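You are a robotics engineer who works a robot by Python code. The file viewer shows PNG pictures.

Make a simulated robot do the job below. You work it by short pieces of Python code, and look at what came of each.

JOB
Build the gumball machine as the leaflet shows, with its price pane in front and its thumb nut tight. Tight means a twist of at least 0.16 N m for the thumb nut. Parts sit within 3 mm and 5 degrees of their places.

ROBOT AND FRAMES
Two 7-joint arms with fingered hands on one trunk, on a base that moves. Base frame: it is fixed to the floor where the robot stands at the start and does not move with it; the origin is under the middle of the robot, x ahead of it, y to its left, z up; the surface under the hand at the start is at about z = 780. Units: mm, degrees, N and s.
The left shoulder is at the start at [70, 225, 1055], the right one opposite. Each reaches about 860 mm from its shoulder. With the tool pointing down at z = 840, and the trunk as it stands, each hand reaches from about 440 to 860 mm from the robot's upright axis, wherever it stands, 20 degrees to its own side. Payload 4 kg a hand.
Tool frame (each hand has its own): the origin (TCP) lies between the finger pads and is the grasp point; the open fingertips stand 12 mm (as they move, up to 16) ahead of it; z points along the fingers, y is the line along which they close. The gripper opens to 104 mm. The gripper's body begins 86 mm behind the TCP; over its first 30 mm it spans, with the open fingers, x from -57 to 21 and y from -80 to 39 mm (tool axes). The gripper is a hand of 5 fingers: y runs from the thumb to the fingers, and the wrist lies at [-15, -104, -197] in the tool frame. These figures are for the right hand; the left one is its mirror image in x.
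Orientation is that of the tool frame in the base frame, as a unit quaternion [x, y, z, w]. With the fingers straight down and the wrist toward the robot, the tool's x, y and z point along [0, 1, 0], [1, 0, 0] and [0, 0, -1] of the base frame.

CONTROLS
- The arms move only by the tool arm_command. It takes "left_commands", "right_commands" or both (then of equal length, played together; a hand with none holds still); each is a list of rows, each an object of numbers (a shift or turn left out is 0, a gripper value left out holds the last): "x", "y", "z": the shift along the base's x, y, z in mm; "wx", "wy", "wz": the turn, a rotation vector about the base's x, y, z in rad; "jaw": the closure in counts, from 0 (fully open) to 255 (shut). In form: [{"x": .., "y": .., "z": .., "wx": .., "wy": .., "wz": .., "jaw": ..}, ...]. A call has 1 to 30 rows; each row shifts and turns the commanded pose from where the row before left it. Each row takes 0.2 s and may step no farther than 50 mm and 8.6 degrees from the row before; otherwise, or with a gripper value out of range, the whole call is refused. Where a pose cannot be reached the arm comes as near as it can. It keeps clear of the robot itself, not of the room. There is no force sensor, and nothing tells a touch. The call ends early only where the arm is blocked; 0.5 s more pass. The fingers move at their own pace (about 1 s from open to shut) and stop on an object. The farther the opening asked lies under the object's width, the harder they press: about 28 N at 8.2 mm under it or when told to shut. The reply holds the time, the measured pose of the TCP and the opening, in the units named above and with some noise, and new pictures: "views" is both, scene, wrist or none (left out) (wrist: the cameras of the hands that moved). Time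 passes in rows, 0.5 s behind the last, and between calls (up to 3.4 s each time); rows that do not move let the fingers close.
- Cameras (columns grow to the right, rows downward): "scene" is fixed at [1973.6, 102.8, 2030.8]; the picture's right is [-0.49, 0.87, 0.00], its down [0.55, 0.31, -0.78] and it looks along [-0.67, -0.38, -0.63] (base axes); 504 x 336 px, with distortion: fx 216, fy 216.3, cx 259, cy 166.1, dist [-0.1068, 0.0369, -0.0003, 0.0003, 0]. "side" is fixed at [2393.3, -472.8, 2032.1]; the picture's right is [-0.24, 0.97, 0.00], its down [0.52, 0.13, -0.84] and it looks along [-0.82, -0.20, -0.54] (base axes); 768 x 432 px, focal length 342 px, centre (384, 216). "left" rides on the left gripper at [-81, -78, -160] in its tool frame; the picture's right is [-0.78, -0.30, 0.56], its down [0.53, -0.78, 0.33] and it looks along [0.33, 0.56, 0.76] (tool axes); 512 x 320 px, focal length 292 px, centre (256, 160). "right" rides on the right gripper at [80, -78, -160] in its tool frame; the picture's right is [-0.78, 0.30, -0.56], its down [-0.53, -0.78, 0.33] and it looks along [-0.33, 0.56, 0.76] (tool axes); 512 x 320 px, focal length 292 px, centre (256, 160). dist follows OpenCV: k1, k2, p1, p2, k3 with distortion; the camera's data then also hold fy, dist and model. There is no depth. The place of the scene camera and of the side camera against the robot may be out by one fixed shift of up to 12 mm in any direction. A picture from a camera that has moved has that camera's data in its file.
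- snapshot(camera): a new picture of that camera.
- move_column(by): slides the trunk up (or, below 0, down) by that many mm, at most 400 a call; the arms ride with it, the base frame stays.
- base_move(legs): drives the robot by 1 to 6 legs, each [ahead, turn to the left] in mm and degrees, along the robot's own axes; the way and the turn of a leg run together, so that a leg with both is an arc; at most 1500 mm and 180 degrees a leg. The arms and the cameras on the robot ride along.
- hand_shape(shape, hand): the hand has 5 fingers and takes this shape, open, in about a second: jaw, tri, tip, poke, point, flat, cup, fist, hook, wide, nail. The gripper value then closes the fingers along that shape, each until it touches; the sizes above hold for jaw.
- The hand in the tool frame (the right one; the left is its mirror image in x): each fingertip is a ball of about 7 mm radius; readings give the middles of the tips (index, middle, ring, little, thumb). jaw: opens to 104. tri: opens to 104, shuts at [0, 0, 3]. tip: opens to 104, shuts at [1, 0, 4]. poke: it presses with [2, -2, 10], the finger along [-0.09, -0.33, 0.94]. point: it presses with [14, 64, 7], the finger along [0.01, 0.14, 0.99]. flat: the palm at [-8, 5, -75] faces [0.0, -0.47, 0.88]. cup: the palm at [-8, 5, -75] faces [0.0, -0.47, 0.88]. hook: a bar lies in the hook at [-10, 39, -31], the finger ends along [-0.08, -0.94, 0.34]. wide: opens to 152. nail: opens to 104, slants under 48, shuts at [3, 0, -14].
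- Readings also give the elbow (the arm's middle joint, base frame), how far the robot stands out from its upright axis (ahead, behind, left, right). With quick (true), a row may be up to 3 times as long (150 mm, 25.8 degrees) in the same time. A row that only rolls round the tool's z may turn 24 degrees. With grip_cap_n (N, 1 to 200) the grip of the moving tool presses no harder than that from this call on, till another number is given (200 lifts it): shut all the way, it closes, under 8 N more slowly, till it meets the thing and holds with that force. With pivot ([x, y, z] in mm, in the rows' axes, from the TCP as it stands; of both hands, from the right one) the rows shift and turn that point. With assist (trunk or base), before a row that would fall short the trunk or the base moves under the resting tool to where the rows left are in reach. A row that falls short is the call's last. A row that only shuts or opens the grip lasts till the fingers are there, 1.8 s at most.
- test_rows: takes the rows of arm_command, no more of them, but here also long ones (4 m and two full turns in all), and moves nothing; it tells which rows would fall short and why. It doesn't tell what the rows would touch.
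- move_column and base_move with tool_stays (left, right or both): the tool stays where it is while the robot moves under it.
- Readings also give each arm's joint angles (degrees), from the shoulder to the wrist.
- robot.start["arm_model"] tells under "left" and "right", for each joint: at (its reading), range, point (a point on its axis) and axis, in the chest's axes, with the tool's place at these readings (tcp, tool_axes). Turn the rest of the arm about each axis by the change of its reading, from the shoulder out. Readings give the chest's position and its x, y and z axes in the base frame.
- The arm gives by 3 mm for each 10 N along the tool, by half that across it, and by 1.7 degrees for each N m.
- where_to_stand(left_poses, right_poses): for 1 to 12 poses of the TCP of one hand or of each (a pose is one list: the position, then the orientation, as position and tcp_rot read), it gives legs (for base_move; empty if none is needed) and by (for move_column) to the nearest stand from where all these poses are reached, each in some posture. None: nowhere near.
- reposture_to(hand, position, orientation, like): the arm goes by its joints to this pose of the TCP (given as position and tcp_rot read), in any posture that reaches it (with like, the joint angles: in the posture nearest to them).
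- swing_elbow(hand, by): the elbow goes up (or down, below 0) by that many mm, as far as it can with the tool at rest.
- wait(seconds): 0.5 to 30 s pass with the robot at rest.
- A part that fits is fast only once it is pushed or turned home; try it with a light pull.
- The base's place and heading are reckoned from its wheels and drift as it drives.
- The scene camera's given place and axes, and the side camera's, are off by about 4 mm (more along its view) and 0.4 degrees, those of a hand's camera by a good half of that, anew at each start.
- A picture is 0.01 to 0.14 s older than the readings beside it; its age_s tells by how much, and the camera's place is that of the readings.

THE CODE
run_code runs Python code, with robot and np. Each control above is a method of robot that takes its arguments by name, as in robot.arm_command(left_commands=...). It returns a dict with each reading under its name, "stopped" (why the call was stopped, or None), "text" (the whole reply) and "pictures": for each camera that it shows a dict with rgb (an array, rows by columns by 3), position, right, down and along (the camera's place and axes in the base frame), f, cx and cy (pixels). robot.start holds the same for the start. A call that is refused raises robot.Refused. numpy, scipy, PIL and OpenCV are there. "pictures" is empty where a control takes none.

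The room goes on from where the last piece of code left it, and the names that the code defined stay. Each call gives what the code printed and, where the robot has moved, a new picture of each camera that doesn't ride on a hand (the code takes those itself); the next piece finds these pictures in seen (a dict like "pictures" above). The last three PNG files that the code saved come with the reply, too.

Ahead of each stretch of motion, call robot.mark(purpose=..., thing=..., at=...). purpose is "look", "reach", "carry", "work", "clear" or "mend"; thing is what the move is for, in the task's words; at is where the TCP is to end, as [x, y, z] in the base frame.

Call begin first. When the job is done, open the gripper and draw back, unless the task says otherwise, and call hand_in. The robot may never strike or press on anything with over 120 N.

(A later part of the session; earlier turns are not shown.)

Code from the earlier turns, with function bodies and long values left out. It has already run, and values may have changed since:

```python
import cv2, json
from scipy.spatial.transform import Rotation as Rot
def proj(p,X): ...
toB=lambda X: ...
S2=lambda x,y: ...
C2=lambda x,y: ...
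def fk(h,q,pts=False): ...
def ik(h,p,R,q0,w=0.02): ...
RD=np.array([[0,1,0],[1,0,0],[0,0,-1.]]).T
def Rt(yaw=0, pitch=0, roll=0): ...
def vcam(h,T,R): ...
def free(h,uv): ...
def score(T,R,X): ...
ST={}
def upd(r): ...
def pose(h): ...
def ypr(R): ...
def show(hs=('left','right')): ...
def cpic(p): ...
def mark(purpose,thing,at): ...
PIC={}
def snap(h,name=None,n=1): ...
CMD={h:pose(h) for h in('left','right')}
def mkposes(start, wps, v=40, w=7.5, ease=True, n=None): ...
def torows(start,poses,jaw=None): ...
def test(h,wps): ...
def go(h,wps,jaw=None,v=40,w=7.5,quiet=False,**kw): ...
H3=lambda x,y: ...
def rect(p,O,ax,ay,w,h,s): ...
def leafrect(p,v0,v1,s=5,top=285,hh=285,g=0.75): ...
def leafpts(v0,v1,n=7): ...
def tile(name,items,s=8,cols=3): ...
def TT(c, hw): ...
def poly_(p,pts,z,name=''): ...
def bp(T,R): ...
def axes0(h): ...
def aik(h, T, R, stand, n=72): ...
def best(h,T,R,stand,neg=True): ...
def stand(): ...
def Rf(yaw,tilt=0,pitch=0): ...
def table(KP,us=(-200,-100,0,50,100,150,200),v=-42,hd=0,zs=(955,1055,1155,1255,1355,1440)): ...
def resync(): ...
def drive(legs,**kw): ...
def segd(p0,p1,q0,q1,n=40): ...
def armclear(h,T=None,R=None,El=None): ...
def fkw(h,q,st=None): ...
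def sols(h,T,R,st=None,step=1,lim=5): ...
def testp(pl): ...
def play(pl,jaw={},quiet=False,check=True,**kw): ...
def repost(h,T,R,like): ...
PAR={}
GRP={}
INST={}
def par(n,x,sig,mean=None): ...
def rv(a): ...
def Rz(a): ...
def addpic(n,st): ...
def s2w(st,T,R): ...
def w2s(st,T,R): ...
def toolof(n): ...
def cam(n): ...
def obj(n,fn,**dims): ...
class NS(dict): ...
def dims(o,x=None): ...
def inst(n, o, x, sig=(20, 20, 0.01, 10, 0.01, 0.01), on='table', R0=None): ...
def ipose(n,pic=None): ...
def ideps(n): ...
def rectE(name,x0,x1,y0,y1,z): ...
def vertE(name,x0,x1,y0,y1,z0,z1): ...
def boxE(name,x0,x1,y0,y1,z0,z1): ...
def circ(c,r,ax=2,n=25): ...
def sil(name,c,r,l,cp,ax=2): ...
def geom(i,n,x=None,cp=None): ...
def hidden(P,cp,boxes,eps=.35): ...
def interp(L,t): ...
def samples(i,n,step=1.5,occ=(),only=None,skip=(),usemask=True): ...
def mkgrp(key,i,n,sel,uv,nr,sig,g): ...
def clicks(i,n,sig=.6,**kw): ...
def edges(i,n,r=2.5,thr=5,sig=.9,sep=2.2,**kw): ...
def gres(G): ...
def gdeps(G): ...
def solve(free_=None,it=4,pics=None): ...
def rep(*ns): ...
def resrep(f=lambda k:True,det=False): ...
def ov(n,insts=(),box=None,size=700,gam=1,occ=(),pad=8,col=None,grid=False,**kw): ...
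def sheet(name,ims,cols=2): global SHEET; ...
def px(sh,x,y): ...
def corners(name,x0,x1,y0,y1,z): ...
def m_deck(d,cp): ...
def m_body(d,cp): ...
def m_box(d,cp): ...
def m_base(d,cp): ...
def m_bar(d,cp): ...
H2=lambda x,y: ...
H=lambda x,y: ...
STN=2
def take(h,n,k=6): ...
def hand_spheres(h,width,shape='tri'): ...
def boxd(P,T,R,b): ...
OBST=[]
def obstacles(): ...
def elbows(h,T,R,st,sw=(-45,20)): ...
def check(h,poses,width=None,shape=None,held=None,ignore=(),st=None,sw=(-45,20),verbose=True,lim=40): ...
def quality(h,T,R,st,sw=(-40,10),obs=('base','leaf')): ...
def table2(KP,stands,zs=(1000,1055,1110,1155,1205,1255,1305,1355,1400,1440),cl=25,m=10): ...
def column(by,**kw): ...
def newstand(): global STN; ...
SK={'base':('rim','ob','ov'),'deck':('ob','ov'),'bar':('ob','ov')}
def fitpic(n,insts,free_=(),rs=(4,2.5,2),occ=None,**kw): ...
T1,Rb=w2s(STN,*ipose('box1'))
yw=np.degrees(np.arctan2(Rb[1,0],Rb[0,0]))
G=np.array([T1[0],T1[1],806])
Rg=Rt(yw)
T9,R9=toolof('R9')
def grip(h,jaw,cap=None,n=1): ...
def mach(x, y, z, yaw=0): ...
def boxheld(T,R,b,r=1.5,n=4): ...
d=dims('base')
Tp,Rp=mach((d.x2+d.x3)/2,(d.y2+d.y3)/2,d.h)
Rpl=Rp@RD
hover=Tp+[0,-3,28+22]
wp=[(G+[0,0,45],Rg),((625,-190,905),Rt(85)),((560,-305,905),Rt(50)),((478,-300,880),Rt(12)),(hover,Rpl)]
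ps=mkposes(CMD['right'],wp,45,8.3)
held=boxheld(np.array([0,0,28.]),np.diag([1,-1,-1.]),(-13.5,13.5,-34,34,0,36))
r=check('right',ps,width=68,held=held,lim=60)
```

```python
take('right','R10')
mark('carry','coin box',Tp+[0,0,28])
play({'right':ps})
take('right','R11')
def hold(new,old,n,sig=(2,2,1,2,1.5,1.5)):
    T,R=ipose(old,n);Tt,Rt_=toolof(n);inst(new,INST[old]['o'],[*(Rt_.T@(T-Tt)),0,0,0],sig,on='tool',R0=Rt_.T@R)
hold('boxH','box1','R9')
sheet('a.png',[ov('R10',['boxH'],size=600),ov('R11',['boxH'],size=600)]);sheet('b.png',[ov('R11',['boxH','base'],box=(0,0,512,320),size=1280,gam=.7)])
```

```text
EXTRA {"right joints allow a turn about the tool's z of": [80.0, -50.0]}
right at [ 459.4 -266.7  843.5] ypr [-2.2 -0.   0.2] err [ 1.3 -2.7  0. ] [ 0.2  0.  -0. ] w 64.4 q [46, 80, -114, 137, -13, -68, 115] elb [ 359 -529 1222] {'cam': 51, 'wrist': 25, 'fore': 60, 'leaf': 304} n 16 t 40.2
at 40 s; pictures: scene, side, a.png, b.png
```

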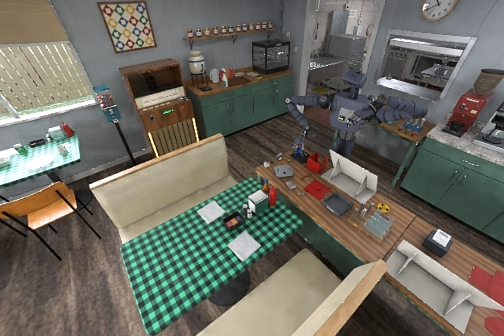

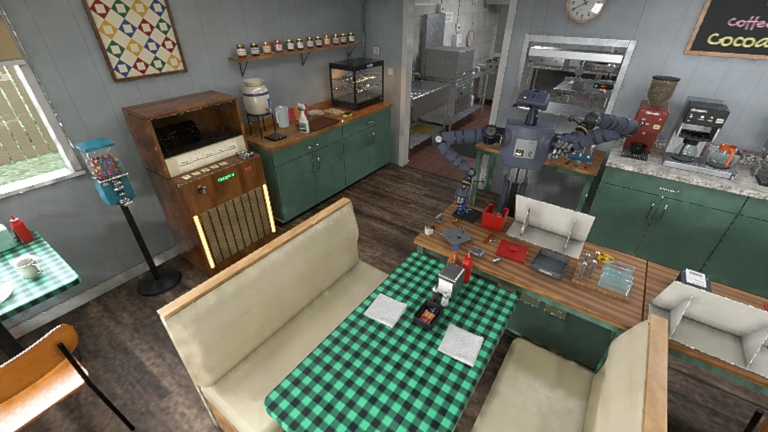

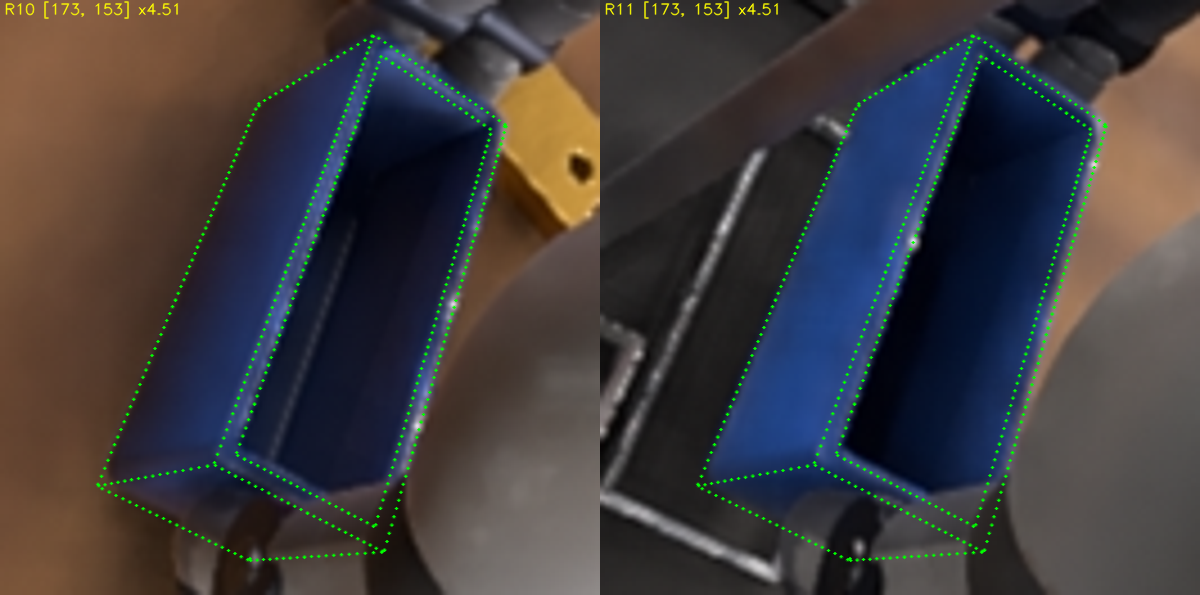

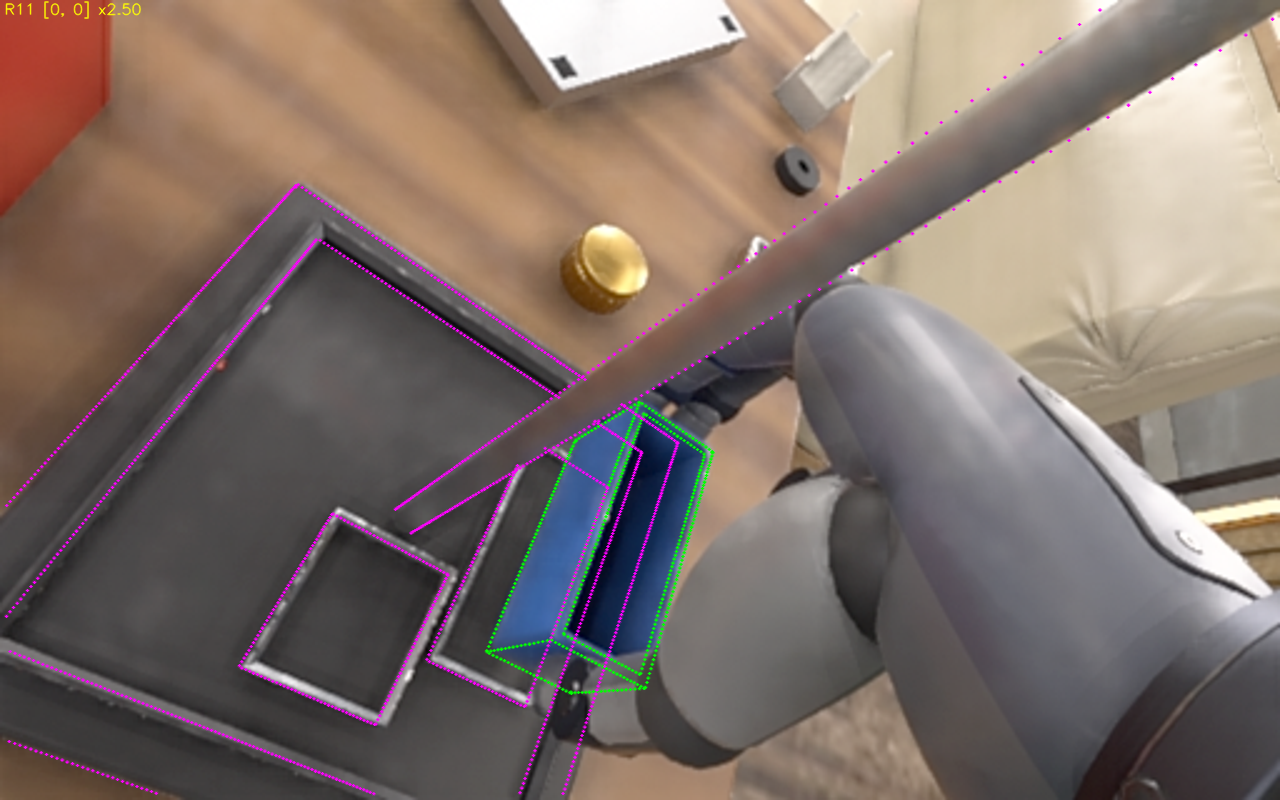

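```python
polyB=np.array([(0,530),(45,540),(260,345),(330,290),(400,260),(460,248),(495,275),(492,360),(505,440),(490,470),(560,480),(635,600),(650,700),(600,750),(560,740),(410,635),(330,790),(0,800)])/2.5
def mkmask(n,extra=()):
    p=PIC[n];h=p['hand'];m=np.ones((320,512),np.uint8);pl=polyB.copy();s=1 if h=='right' else -1
    if h=='right': pl[:,0]=511-pl[:,0]
    cv2.fillPoly(m,[pl.astype(np.int32)],0);c=cam(n);T,R=toolof(n);tips=np.array(p['tips']);ch=[]
    t=tips[4];g=-t[1];ch.append([(t,8.5),(t+[2*s,-5-(60-g)*.12,-20],11),(np.array([3*s,-35-.4*g,-55]),14)])
    for t in tips[:4]:
        if t[2]>-25 and t[1]>0: ch.append([(t,8),(np.array([t[0]+s,33+.33*(t[1]-7),-30]),11),(np.array([t[0]+2*s,26,-70]),12)])
        else: ch.append([(np.array([t[0],3,-34]),9),(np.array([t[0],25,-32]),10),(np.array([t[0],25,-70]),10)])
    for L in ch:
        for (a,ra),(b,rb) in zip(L[:-1],L[1:]):
            for k in np.linspace(0,1,8):
                X=T+R@(a+(b-a)*k);uv=proj(c,X);cv2.circle(m,(int(uv[0]),int(uv[1])),int((ra+(rb-ra)*k)*292/((X-c['position'])@c['along'])),0,-1)
    for q in extra: cv2.fillPoly(m,[np.array(q).astype(np.int32)],0)
    p['mask']=cv2.erode(m,np.ones((3,3),np.uint8))
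def take(h,n,k=6):
    snap(h,n,k);addpic(n,STN);PIC[n]['tips']=ST[h+'_fingertips'];PIC[n]['cmd']=CMD[h];mkmask(n);return PIC[n]
for n in('R10','R11'): PIC[n]['tips']=ST['right_fingertips'];mkmask(n)
PIC['R11']['cmd']=CMD['right']
for r_ in(3.5,2.5,2):
    edges('base','R11',r=r_,occ=['boxH'],skip=('rim','ob','ov'));edges('deck0','R11',r=r_,skip=('ob','ov'));edges('body0','R11',r=r_,skip=('ob',))
    edges('boxH','R11',r=2,occ=['base']);solve(['pic_R11','st_3','p_boxH'],it=2)
solve(it=2)
rep('cam_right','table','st_3','pic_R11','d_box','p_boxH','d_base','p_base');resrep(lambda k:k[1] in('R11',),True)
def rel(i,n,ref='base'):
    T,R=ipose(i,n);Tb,Rb=ipose(ref,n);Rr=Rb.T@R;a=Rot.from_matrix(Rr).as_euler('ZYX',degrees=True);return Rb.T@(T-Tb),a
print(rel('boxH','R11'))
sheet('a.png',[ov('R11',['base','boxH'],box=(80,150,300,320),size=1100,gam=.7)])
```

```text
cam_right [ 1.5  -0.22 -0.25 -0.    0.45 -0.02  0.02] +- [0.49 0.51 1.07 0.09 0.06 0.1  0.05]
table [778.8] +- [1.1]
st_3 [-0.19  0.64  0.26] +- [0.59 0.59 0.08]
pic_R11 [-0.12  0.11 -0.87 -0.02 -0.19 -0.13] +- [0.56 0.56 0.32 0.05 0.06 0.06]
d_box l=33.98(0.11) w=13.52(0.06) h=36.27(0.32) t=2.28(0.06)
p_boxH [-0.4   0.64 27.93 -0.43 -1.46  0.25] +- [0.56 0.69 0.88 0.28 0.56 0.32]
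d_base a=78.71(0.14) h=14.29(0.22) z0=0.00(2.00) ph=5.31(0.20) x0=-50.04(0.13) x1=-7.93(0.09) y1=18.22(0.07) x2=-31.21(0.12) x3=43.18(0.13) y2=-55.36(0.14) y3=-23.04(0.08) r=3.99(0.02) r2=3.77(0.20) H=294.18(0.85) ri=64.00(3.00) rh=3.00(2.00)
p_base [ 454.21 -221.94    0.     -1.62    0.      0.  ] +- [0.43 0.44 0.01 0.14 0.01 0.01]
('base', 'R11', 'e') {'otF': (0.12, 41), 'otB': (0.2, 84), 'otR': (-0.34, 7), 'otL': (0.08, 123), '~p1F': (-0.03, 37), '~p1B': (-0.21, 32), '~p1R': (-0.4, 41), '~p1L': (0.05, 45), '~p2F': (0.07, 27), '~p2B': (-0.24, 2), '~p2R': (1.76, 1), '~p2L': (0.09, 49), 'roda': (0.22, 141), 'rodb': (-0.36, 219)}
('deck0', 'R11', 'e') {'otB': (0.02, 46), 'otR': (-0.06, 27), 'otL': (0.46, 2), 'sBRF': (0.16, 2), 'sBRB': (0.07, 1), 'sBRR': (0.1, 4), 'sBRL': (0.07, 3), 'sBLR': (0.48, 2)}
('body0', 'R11', 'e') {'ovBR': (-0.14, 31)}
('boxH', 'R11', 'e') {'otF': (-1.12, 1), 'otR': (1.84, 15), 'otL': (-1.14, 32), 'obF': (-0.34, 7), 'obL': (0.05, 60), 'ovFL': (-0.41, 11), 'ovBL': (-0.08, 10), 'itF': (-1.91, 3), 'itR': (-0.74, 21), 'itL': (0.23, 54)}

(array([  7.07, -44.19,  36.33]), array([ 0.15, -1.48, -0.03]))
at 40 s; pictures: a.png
```

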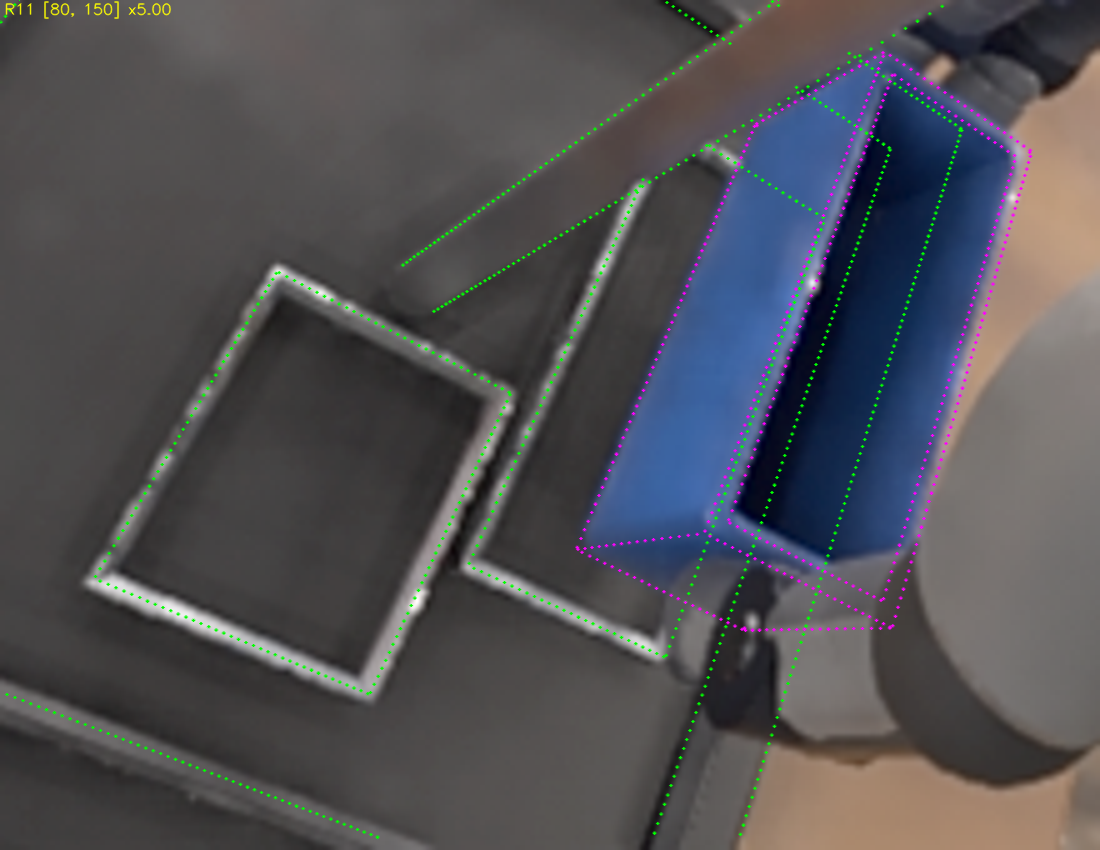

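```python
def aim(h,i,n,xyz,yaw=0,ref='base',level=False,Rtgt=None,pt=(0,0,0)):
    # commanded tool pose that brings point pt of held instance i (as seen in picture n) to xyz in the frame of ref
    T,R=ipose(i,n);Tb,Rb=ipose(ref,n);Tt,Rt_=toolof(n);Tc,Rc=PIC[n]['cmd'] if PIC[n]['hand']==h else PIC[n]['cmds'][h]
    P=T+R@np.array(pt,float);goal=Tb+Rb@np.array(xyz,float);Rg=Rb@(Rz(yaw) if Rtgt is None else Rtgt)
    dR=Rg@R.T
    if not level: dR=Rz(np.degrees(Rot.from_matrix(dR).as_rotvec()[2]))
    Q=Rz(-PAR['st_%s'%PIC[n]['st']]['x'][2]);Tw,_=s2w(PIC[n]['st'],Tc,Rc)
    newT=goal-dR@(P-Tw);return Tc+Q@(newT-Tw),Q@dR@Q.T@Rc
d=dims('base');tx,ty=(d.x2+d.x3)/2,(d.y2+d.y3)/2
A=aim('right','boxH','R11',(tx,ty,d.h+10));B=aim('right','boxH','R11',(tx,ty,d.h+0.3));print(A[0],B[0],ypr(B[1]))
play({'right':[A,((A[0]+B[0])/2,B[1]),B]})
take('right','R12')
for r_ in(3,2):
    edges('base','R12',r=r_,occ=['boxH'],skip=('rim','ob','ov'));edges('boxH','R12',r=2,occ=['base'],skip=('ob',));solve(['pic_R12'],it=2)
print(rel('boxH','R12'));rep('pic_R12')
sheet('a.png',[ov('R12',['base','boxH'],box=(100,130,300,310),size=700,gam=.7),ov('R12',[],box=(100,130,300,310),size=700,gam=.7)])
```

```text
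[ 457.12 -259.04  831.45] [ 457.12 -259.04  821.75] [-2.29 -0.    0.  ]
EXTRA {"right joints allow a turn about the tool's z of": [80.0, -60.0]}
right at [ 458.3 -259.5  823.3] ypr [-2.1 -0.1  0.1] err [ 1.2 -0.5  1.5] [0.1 0.1 0.2] w 63.7 q [44, 76, -114, 134, -14, -69, 117] elb [ 372 -522 1202] {'cam': 54, 'wrist': 19, 'fore': 57, 'leaf': 295} n 3 t 41.3
(array([  5.36, -37.9 ,  15.49]), array([ 0.21, -1.38, -0.03]))
pic_R12 [-0.31 -0.72 -1.05  0.02 -0.1  -0.11] +- [0.08 0.06 0.14 0.08 0.07 0.05]
at 41 s; pictures: scene, side, a.png
```

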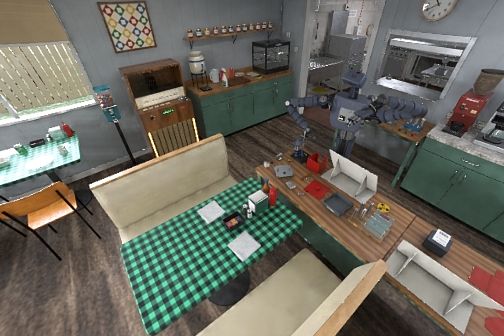

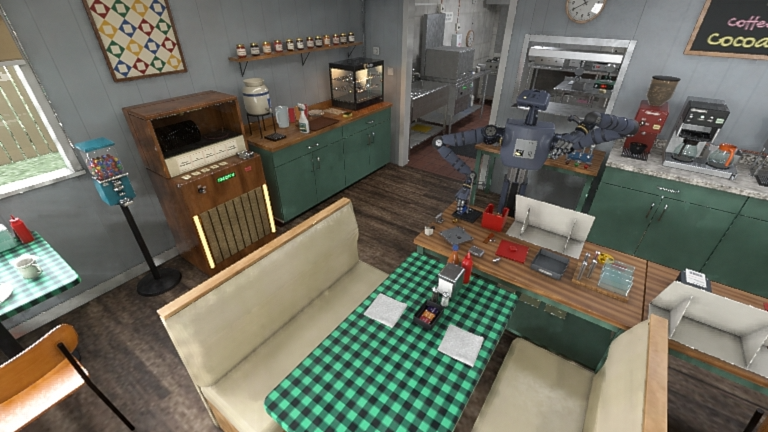

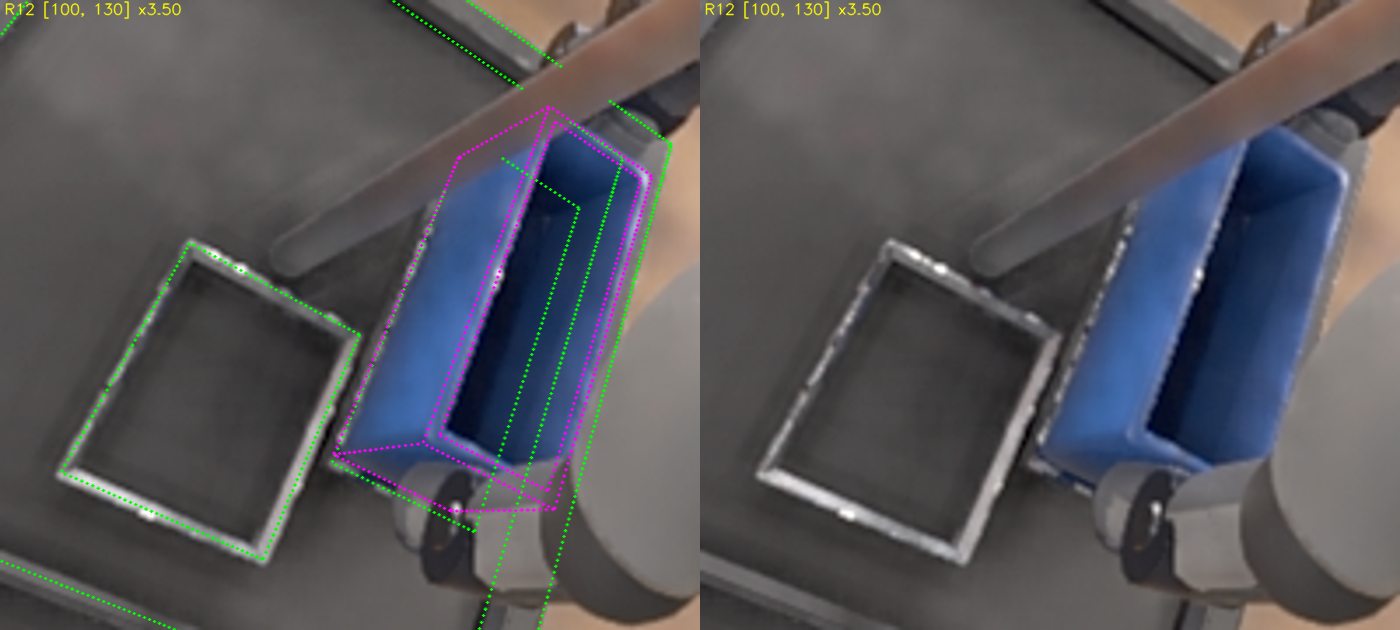

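```python
def settle(new,old,n,xyz=None,yaw=0,sig=(1,1,.5,1,.5,.5),on='base'):
    p,a=rel(old,n,on)
    inst(new,INST[old]['o'],[*(p if xyz is None else xyz),yaw,0,0],sig,on=on)
mark('clear','coin box',CMD['right'][0]+[0,-10,60])
T,R=CMD['right'];play({'right':[(T+[0,-.6,-.8],R)]},quiet=True) if False else None
grip('right',55)
settle('boxM','boxH','R12',(tx,ty,d.h));OBST.append('boxM')
wp=[(T+[0,-3,45],R),((510,-310,905),Rf(22,-5)),((620,-340,915),Rf(55,-20)),((715,-320,890),Rf(70,-30))]
ps=mkposes(CMD['right'],wp,45,8.3);check('right',ps,width=80)
play({'right':ps[:3]},quiet=True) if False else None
mark('reach','ramp',[790,-321,803])
play({'right':ps},{'right':[55]*4+[110]})
take('right','R13');take('left','L13')
sheet('a.png',[ov('R13',['deck0'],box=(0,0,512,320),size=1280)])
```

```text
right w 80.4 [[8.8, 46.7, 4.0], [-9.0, 47.3, 3.8], [-24.8, -6.0, -55.6], [-35.5, -9.4, -63.3], [0.0, -48.7, 2.9]] t 42.8 None {}
check 12 {'hand-base': (10, 0, 4), 'hand-boxM': (7, 0, 19), 'NOIK': [1]}
EXTRA {"right joints allow a turn about the tool's z of": [0.0, -200.0]}
right at [ 716.4 -321.8  892.8] ypr [ 70.1  -0.  -30.1] err [ 1.4 -1.8  2.8] [-0.1 -0.   0.1] w 59.3 q [45, 79, -78, 97, 81, -14, -49] elb [ 373 -527 1227] {'cam': 128, 'wrist': 182, 'fore': 171, 'leaf': 416} n 12 t 45.9
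at 46 s; pictures: scene, side, a.png
```

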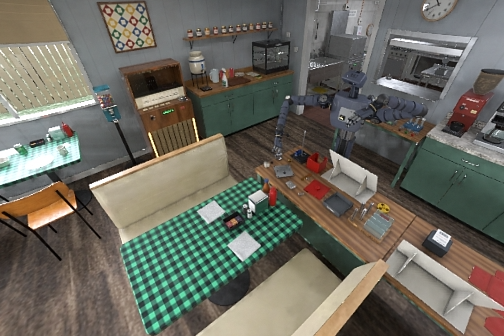

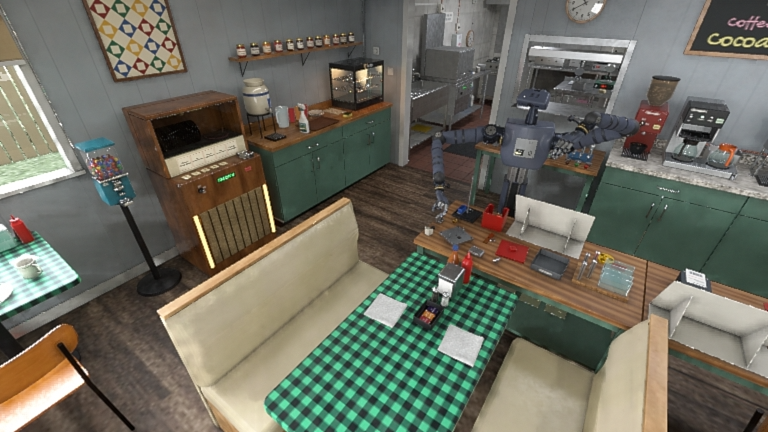

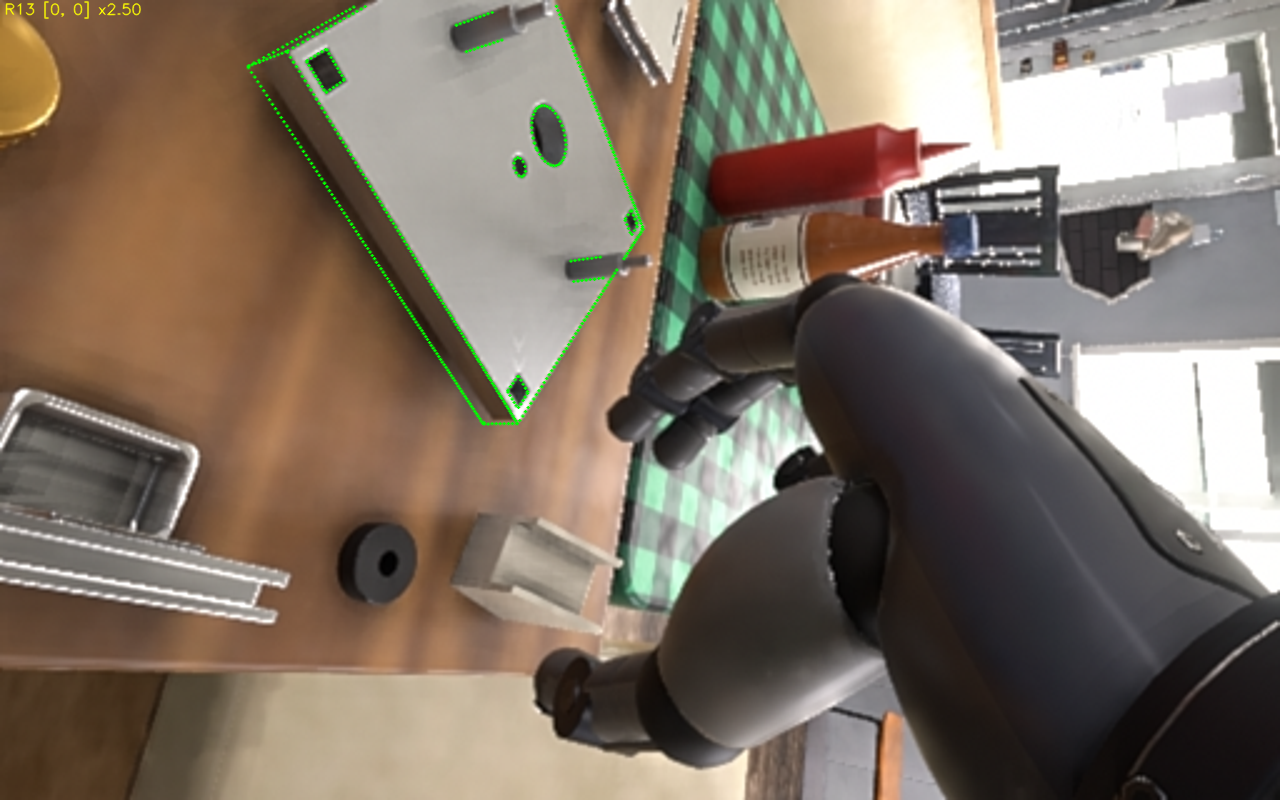

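```python
fitpic('R13',['deck0'],rs=(2.5,2))
def at(n,X,hw): uv=proj(cam(n),X);return (uv[0],uv[1],hw)
Xr=[785,-322,800]
sheet('a.png',[ov(n,[],box=at(n,Xr,hw),size=500) for n,hw in(('R13',42),('R11',30),('R3',22),('L3',18),('right0',24),('R4',24))],cols=3)
Xd=[625,-335,805]
sheet('b.png',[ov('R13',[],box=(0,140,125,265),size=500)]+[ov(n,[],box=at(n,Xd,hw),size=500) for n,hw in(('R4',36),('R3',28),('L3',24),('right0',34),('L1',28))],cols=3)
```

```text
('deck0', 'R13', 'e') 364 med|r| 0.09 ; 
pic_R13 [-0.39 -0.39  0.04 -0.01  0.06 -0.11] +- [0.23 0.21 0.3  0.06 0.07 0.06]
st_3 [-0.2   0.64  0.26] +- [0.02 0.02 0.01]
at 46 s; pictures: a.png, b.png
```

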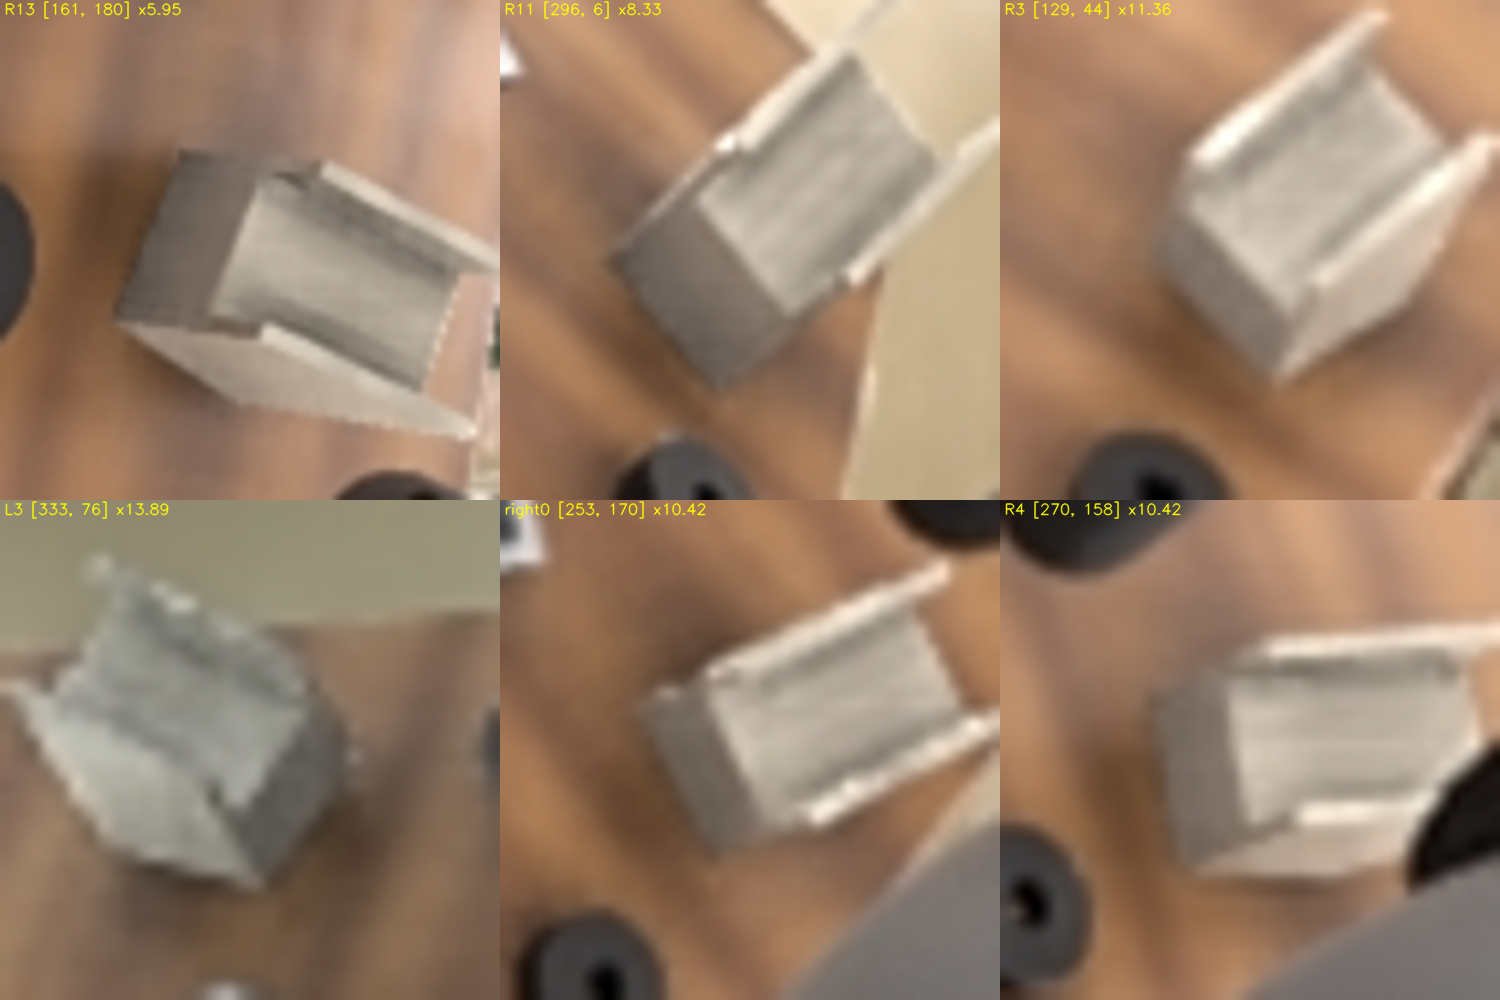

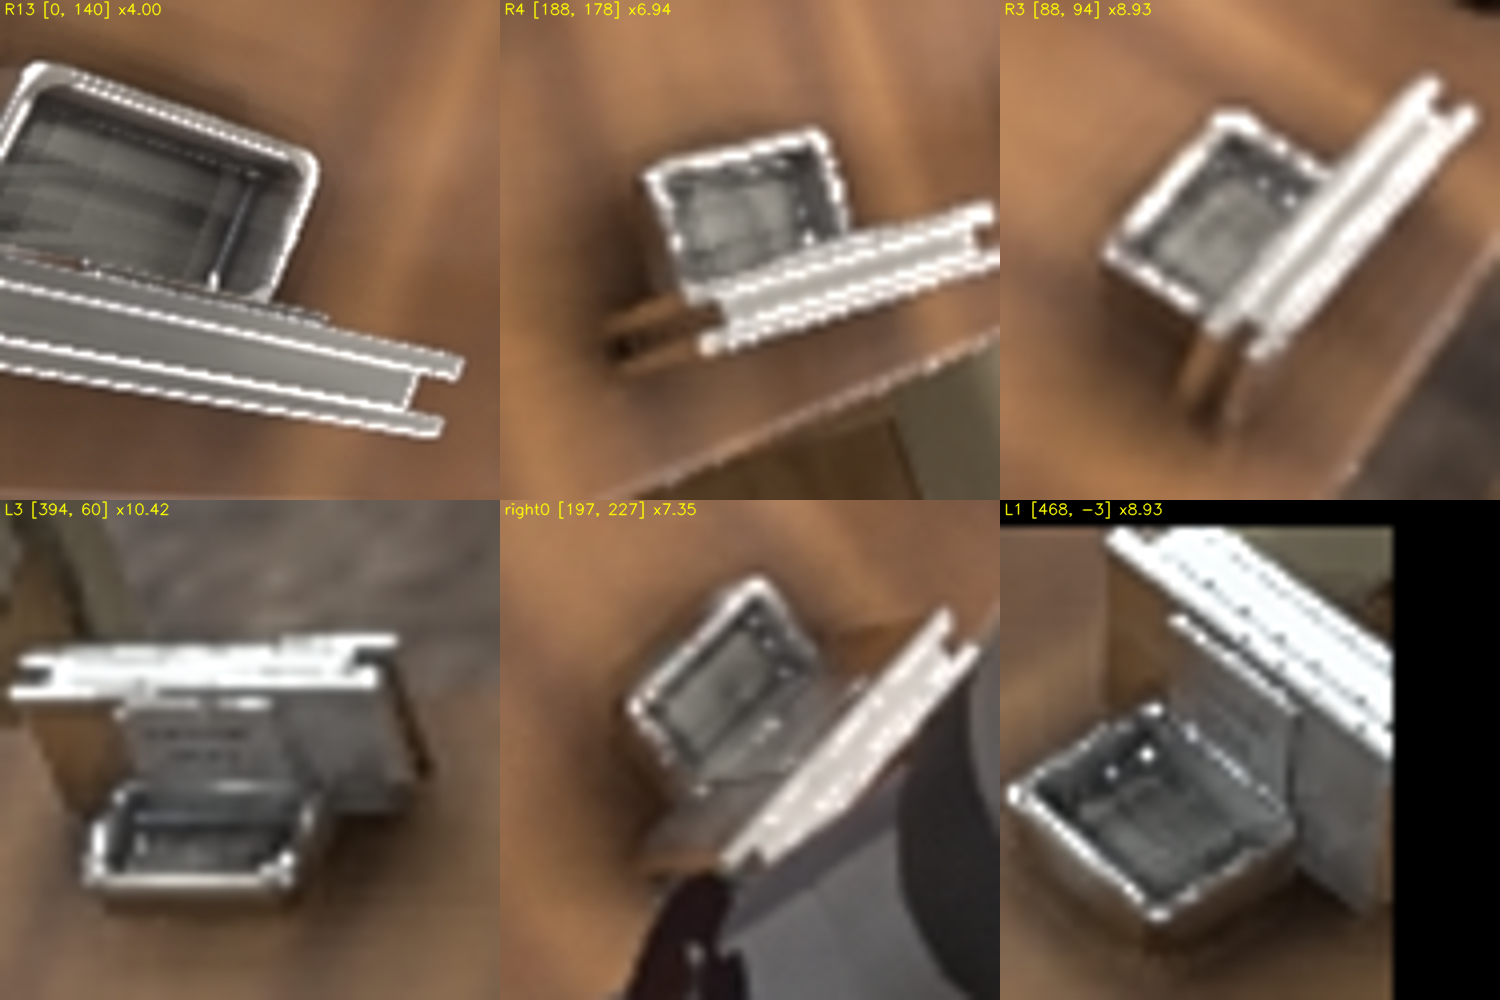

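```python
def m_ramp(d,cp):
    l,w,t=d.l,d.w,d.t;e=rectE('ob',-l,l,-w,w,0);p=corners('b',-l,l,-w,w,0);b=[]
    for k,g in(('L',1),('R',-1)):
        e.update({'to'+k:[(-l,g*w,d.h1),(l,g*w,d.h2)],'ti'+k:[(-l,g*(w-t),d.h1),(l,g*(w-t),d.h2)],'vF'+k:[(-l,g*w,0),(-l,g*w,d.h1)],'vB'+k:[(l,g*w,0),(l,g*w,d.h2)]})
        p.update({'wF'+k:(-l,g*(w-t/2),d.h1),'wB'+k:(l,g*(w-t/2),d.h2),'sF'+k:(-l,g*(w-t),d.s1),'sB'+k:(l,g*(w-t),d.s2)})
    e['sF']=[(-l,-w+t,d.s1),(-l,w-t,d.s1)];e['sB']=[(l,-w+t,d.s2),(l,w-t,d.s2)]
    for k in np.linspace(0,.9,10):
        x=-l+2*l*k;b+=[(x,l,-w,w,0,d.s1+(d.s2-d.s1)*k),(x,l,w-t,w,0,d.h1+(d.h2-d.h1)*k),(x,l,-w,-w+t,0,d.h1+(d.h2-d.h1)*k)]
    return dict(e=e,p=p,b=b)
obj('ramp',m_ramp,l=(18,3),w=(15,2),t=(2.5,.5),h1=(32,6),h2=(60,10),s1=(20,6),s2=(48,10));inst('ramp0','ramp',[780,-320,0,-18,0,0])
A=lambda x,y:px('a',x,y);B=lambda x,y:px('b',x,y)
clicks('ramp0','R13',bFL=A(181,150),bFR=A(118,321),bBR=A(238,403),wFL=A(324,170),wFR=A(264,332),wBR=A(472,432),sFL=A(261,178),sFR=A(212,312),sBL=A(460,274),sBR=A(424,390))
clicks('ramp0','R11',bFL=A(611,258),bFR=A(720,392),wFL=A(738,144),wFR=A(852,277),sFL=A(697,198),sFR=A(790,314),sBL=A(852,52),sBR=A(938,160))
clicks('ramp0','R3',bFR=A(1277,382),bBR=A(1410,300),wFL=A(1198,160),wFR=A(1312,283),wBL=A(1383,13),wBR=A(1492,138),sFL=A(1186,203),sFR=A(1285,312),sBL=A(1358,57),sBR=A(1445,152))
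clicks('ramp0','L3',bFL=A(260,890),bBL=A(118,846),wBR=A(97,560),wBL=A(10,684),sFL=A(238,808),sFR=A(308,708))
clicks('ramp0','right0',bFL=A(638,708),bFR=A(718,860),wBL=A(947,568),wFR=A(812,820),sBL=A(916,608),sBR=A(965,715))
def m_door(d,cp):
    w,t,g,h,c=d.w,d.t,d.g,d.h,d.c
    e={**boxE('f',-t,-g,-w,w,0,h),**boxE('k',g,t,-w,w,0,h),'ctL':[(-g,c,h),(g,c,h)],'ctR':[(-g,-c,h),(g,-c,h)],'cbL':[(-g,c,0),(g,c,0)],'cbR':[(-g,-c,0),(g,-c,0)],**boxE('u',-d.cx,-t,-d.cy,d.cy,d.c0,d.ch)}
    for k in('ftB','ktF'): e['~'+k]=e.pop(k)
    return dict(e=e,b=[(-t,-g,-w,w,0,h),(g,t,-w,w,0,h),(-g-1,g+1,-c,c,0,h),(-d.cx,-t,-d.cy,d.cy,d.c0,d.ch)],p={**corners('t',-(t+g)/2,(t+g)/2,-w,w,h),**corners('o',-t,t,-w,w,h),**corners('b',-t,t,-w,w,0),'cL':(0,c,h),'cR':(0,-c,h),'uL':(-d.cx+1.5,d.cy-1.5,d.ch),'uR':(-d.cx+1.5,-d.cy+1.5,d.ch)})
obj('door',m_door,w=(37,2),t=(6,1),g=(3,.7),h=(48,5),c=(30.5,2),cx=(34,4),cy=(21,3),c0=(0,.5),ch=(16,4));inst('door0','door',[625,-340,0,-93,0,0])
clicks('door0','R13',tFL=B(462,368),tBL=B(441,427),oFL=B(464,356),oBL=B(439,438),cL=B(412,390),uL=B(311,160),uR=B(40,70))
clicks('door0','R4',tFL=B(991,213),tBR=B(703,346),cL=B(974,238),cR=B(725,316),uL=B(817,135),uR=B(650,177),bFR=B(602,328),bBR=B(612,376))
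clicks('door0','R3',tFL=B(1434,83),tBL=B(1471,111),tFR=B(1211,327),tBR=B(1258,353),uL=B(1228,116),uR=B(1110,255))
clicks('door0','L3',tFL=B(11,694),tBL=B(21,662),tFR=B(377,679),tBR=B(397,640),bFR=B(398,812),uL=B(93,876),uR=B(286,874))
clicks('door0','right0',tFL=B(946,614),tBL=B(974,649),uL=B(757,583),uR=B(634,708))
clicks('door0','L1',tFL=B(1111,533),uL=B(1013,795),uR=B(1158,913),bFR=B(1368,916))
solve(['d_ramp','p_ramp0','d_door','p_door0'],it=5);rep('d_ramp','p_ramp0','d_door','p_door0');resrep(lambda k:k[0] in('ramp0','door0'))
for it in range(2):
    for n in('R13','R11','R3','R4','right0'): edges('ramp0',n,r=1.8,skip=('ob',),sep=1.8)
    solve(['d_ramp','p_ramp0'],it=2)
solve(it=2);rep('cam_right','table','d_ramp','p_ramp0','d_door','p_door0')
sheet('a.png',[ov('R13',['ramp0'],size=600),ov('R13',['door0'],size=600,box=(0,140,125,265))])
```

```text
d_ramp l=18.68(0.35) w=15.88(0.22) t=3.52(0.29) h1=31.62(0.45) h2=51.56(0.69) s1=19.70(0.47) s2=40.12(0.51)
p_ramp0 [ 801.01 -326.2     0.    -15.33    0.      0.  ] +- [0.36 0.16 0.01 0.43 0.01 0.01]
d_door w=36.97(0.24) t=6.12(0.21) g=3.06(0.37) h=43.04(0.53) c=30.34(0.39) cx=33.82(0.26) cy=21.63(0.20) c0=0.00(0.50) ch=11.87(0.61)
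p_door0 [ 635.85 -345.94    0.    -93.1     0.      0.  ] +- [0.28 0.17 0.01 0.24 0.01 0.01]
('ramp0', 'R13', 'c') 20 med|r| 0.31 ; ('ramp0', 'R11', 'c') 16 med|r| 0.33 ; ('ramp0', 'R3', 'c') 20 med|r| 0.34 ; ('ramp0', 'L3', 'c') 12 med|r| 0.23 ; ('ramp0', 'right0', 'c') 12 med|r| 0.26 ; ('door0', 'R13', 'c') 14 med|r| 0.27 ; ('door0', 'R4', 'c') 16 med|r| 0.37 ; ('door0', 'R3', 'c') 12 med|r| 0.31 ; ('door0', 'L3', 'c') 14 med|r| 0.30 ; ('door0', 'right0', 'c') 8 med|r| 0.29 ; ('door0', 'L1', 'c') 8 med|r| 0.09 ; 
cam_right [ 1.29  0.05  0.09  0.04  0.42 -0.05  0.05] +- [0.43 0.44 0.86 0.08 0.05 0.08 0.04]
table [778.73] +- [0.89]
d_ramp l=19.08(0.29) w=16.05(0.10) t=3.34(0.14) h1=31.54(0.43) h2=51.13(0.59) s1=19.15(0.36) s2=39.18(0.43)
p_ramp0 [ 801.23 -325.71    0.    -15.59    0.      0.  ] +- [0.85 0.86 0.01 0.33 0.01 0.01]
d_door w=36.98(0.27) t=6.13(0.21) g=3.05(0.37) h=42.71(0.59) c=30.32(0.40) cx=33.82(0.27) cy=21.64(0.21) c0=0.00(0.50) ch=11.57(0.69)
p_door0 [ 636.1  -345.54    0.    -93.06    0.      0.  ] +- [0.69 0.65 0.01 0.27 0.01 0.01]
at 46 s; pictures: a.png
```

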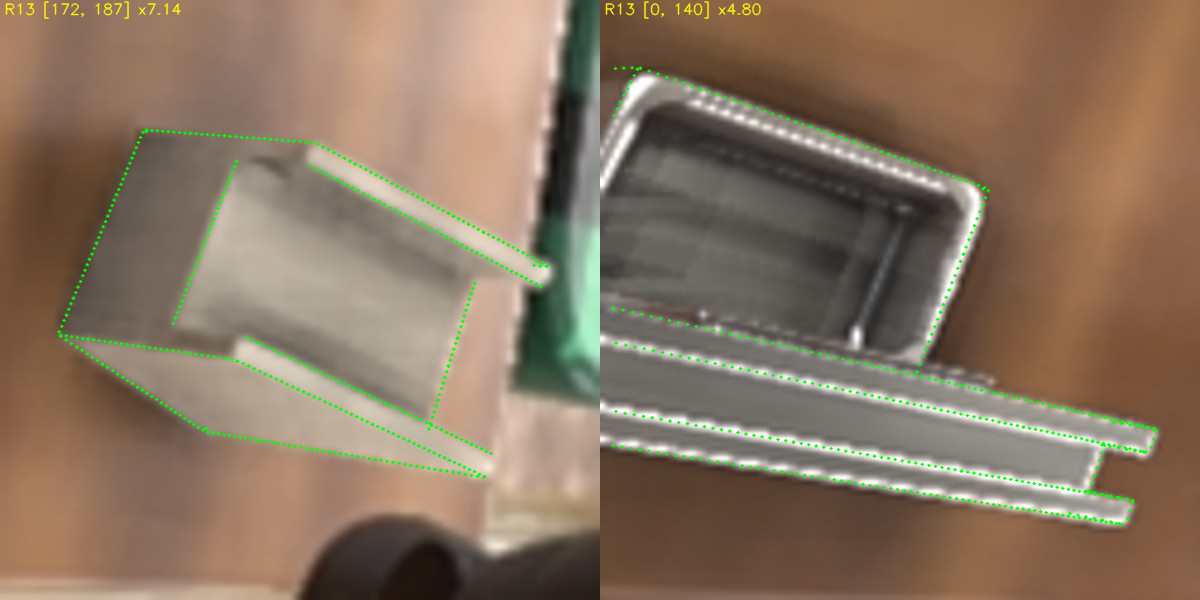

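```python
OBST+=['ramp0','door0']
def grasp(i,xyz,Rl):
    T,R=ipose(i);return w2s(STN,T+R@np.array(xyz,float),R@Rl)
Rl=Rf(90,-35);G,Rg=grasp('ramp0',(-11,0,26.5),Rl);print(G,ypr(Rg))
ps=mkposes(CMD['right'],[(G-Rg[:,2]*35,Rg),(G,Rg)],30);r=check('right',ps,width=52)
d=dims('base');tx,ty=(d.x0+d.x1)/2,0
Tq,Rq=mach(tx-11,0,d.h+26.5);check('right',[(Tq,Rq@Rl)],width=32);check('right',[(Tq,Rq@Rl)],width=46)
mark('reach','ramp',G);play({'right':ps},{'right':128});take('right','R14')
sheet('a.png',[ov('R14',['ramp0'],size=700,pad=30)])
```

```text
[ 790.75 -324.61  805.23] [ 74.21  -0.   -35.  ]
check 5 {'hand-deck0': (12, 4, 17), 'hand-ramp0': (9, 3, 11), 'hand-table': (11, 4, 16)}
check 1 {'hand-table': (25, 0, 16), 'hand-base': (11, 0, 16), 'hand-boxM': (3, 0, 11)}
check 1 {'hand-table': (25, 0, 16), 'hand-base': (11, 0, 16), 'hand-boxM': (3, 0, 11)}
EXTRA {"right joints allow a turn about the tool's z of": [360.0, -200.0]}
right at [ 789.3 -327.1  804. ] ypr [ 74.2  -0.1 -34.7] err [-1.4 -2.5 -1.2] [ 0.   0.3 -0. ] w 51.6 q [32, 59, -58, 66, 118, -19, -106] elb [ 404 -469 1131] {'cam': 184, 'wrist': 234, 'fore': 177, 'leaf': 442} n 5 t 47.4
at 47 s; pictures: scene, side, a.png
```

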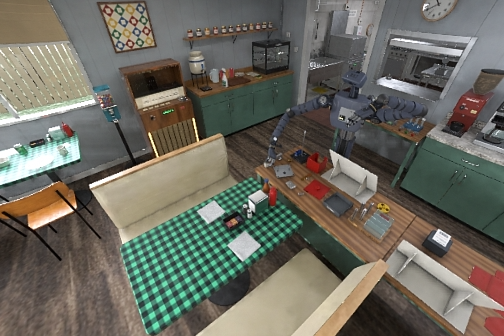

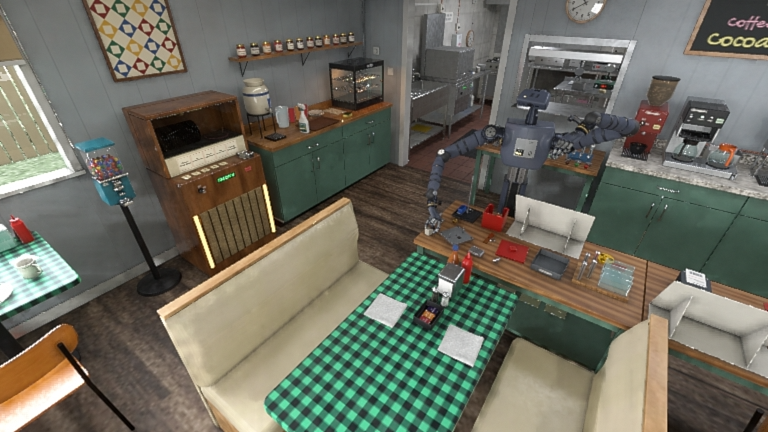

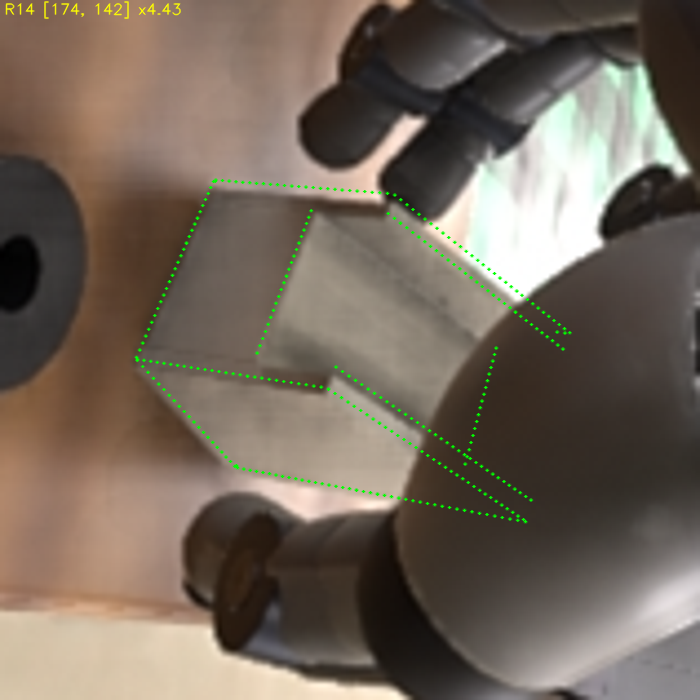

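```python
SK['ramp']=('ob',)
fitpic('R14',['ramp0','deck0'],['d_ramp','p_ramp0'],rs=(3.5,2.5,2))
def intool(i,n):
    T,R=ipose(i,n);Tt,Rt_=toolof(n);return R.T@(Tt-T),ypr(R.T@Rt_)
print('TCP in ramp frame',intool('ramp0','R14'))
def cmderr(*ns):
    for n in ns:
        T,R=w2s(PIC[n]['st'],*toolof(n));c=PIC[n]['cmd'];print(n,'seen-cmd',(T-c[0]).round(2),np.degrees(Rot.from_matrix(R@c[1].T).as_rotvec()).round(2),'reads',(PIC[n]['T']-c[0]).round(1),(2*PIC[n]['Tm']-PIC[n]['T']-c[0]).round(1))
cmderr('R11','R12','R13','R14')
```

```text
('ramp0', 'R14', 'e') 116 med|r| 0.14 ; ('deck0', 'R14', 'e') 235 med|r| 0.09 ; 
pic_R14 [-0.74  1.03 -0.17 -0.07  0.02  0.03] +- [0.28 0.13 0.17 0.06 0.07 0.07]
st_3 [-0.49  0.65  0.2 ] +- [0.02 0.02 0.01]
d_ramp l=18.91(0.25) w=15.99(0.08) t=3.24(0.11) h1=31.23(0.32) h2=51.15(0.51) s1=18.89(0.23) s2=39.23(0.36)
p_ramp0 [ 801.31 -325.72    0.    -15.59    0.      0.  ] +- [0.28 0.08 0.01 0.28 0.01 0.01]
TCP in ramp frame (array([-12.41,  -2.36,  25.74]), array([ 90.08,  -0.12, -34.7 ]))
R11 seen-cmd [ 1.55 -2.3  -0.3 ] [ 0.12 -0.02 -0.08] reads [ 1.3 -2.7  0. ] [ 1.5 -2.6  0.9]
R12 seen-cmd [ 0.93 -1.    0.66] [0.1  0.03 0.12] reads [ 1.2 -0.5  1.5] [ 1.  -0.6  1.5]
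R13 seen-cmd [ 0.9  -1.83  2.43] [-0.11 -0.04 -0.03] reads [ 1.4 -1.8  2.8] [ 0.8 -2.   2.1]
R14 seen-cmd [-1.92 -1.9  -0.76] [-0.03  0.32  0.08] reads [-1.4 -2.5 -1.2] [-0.9 -3.3  0.1]
at 47 s; pictures: none, as the robot has not moved
```

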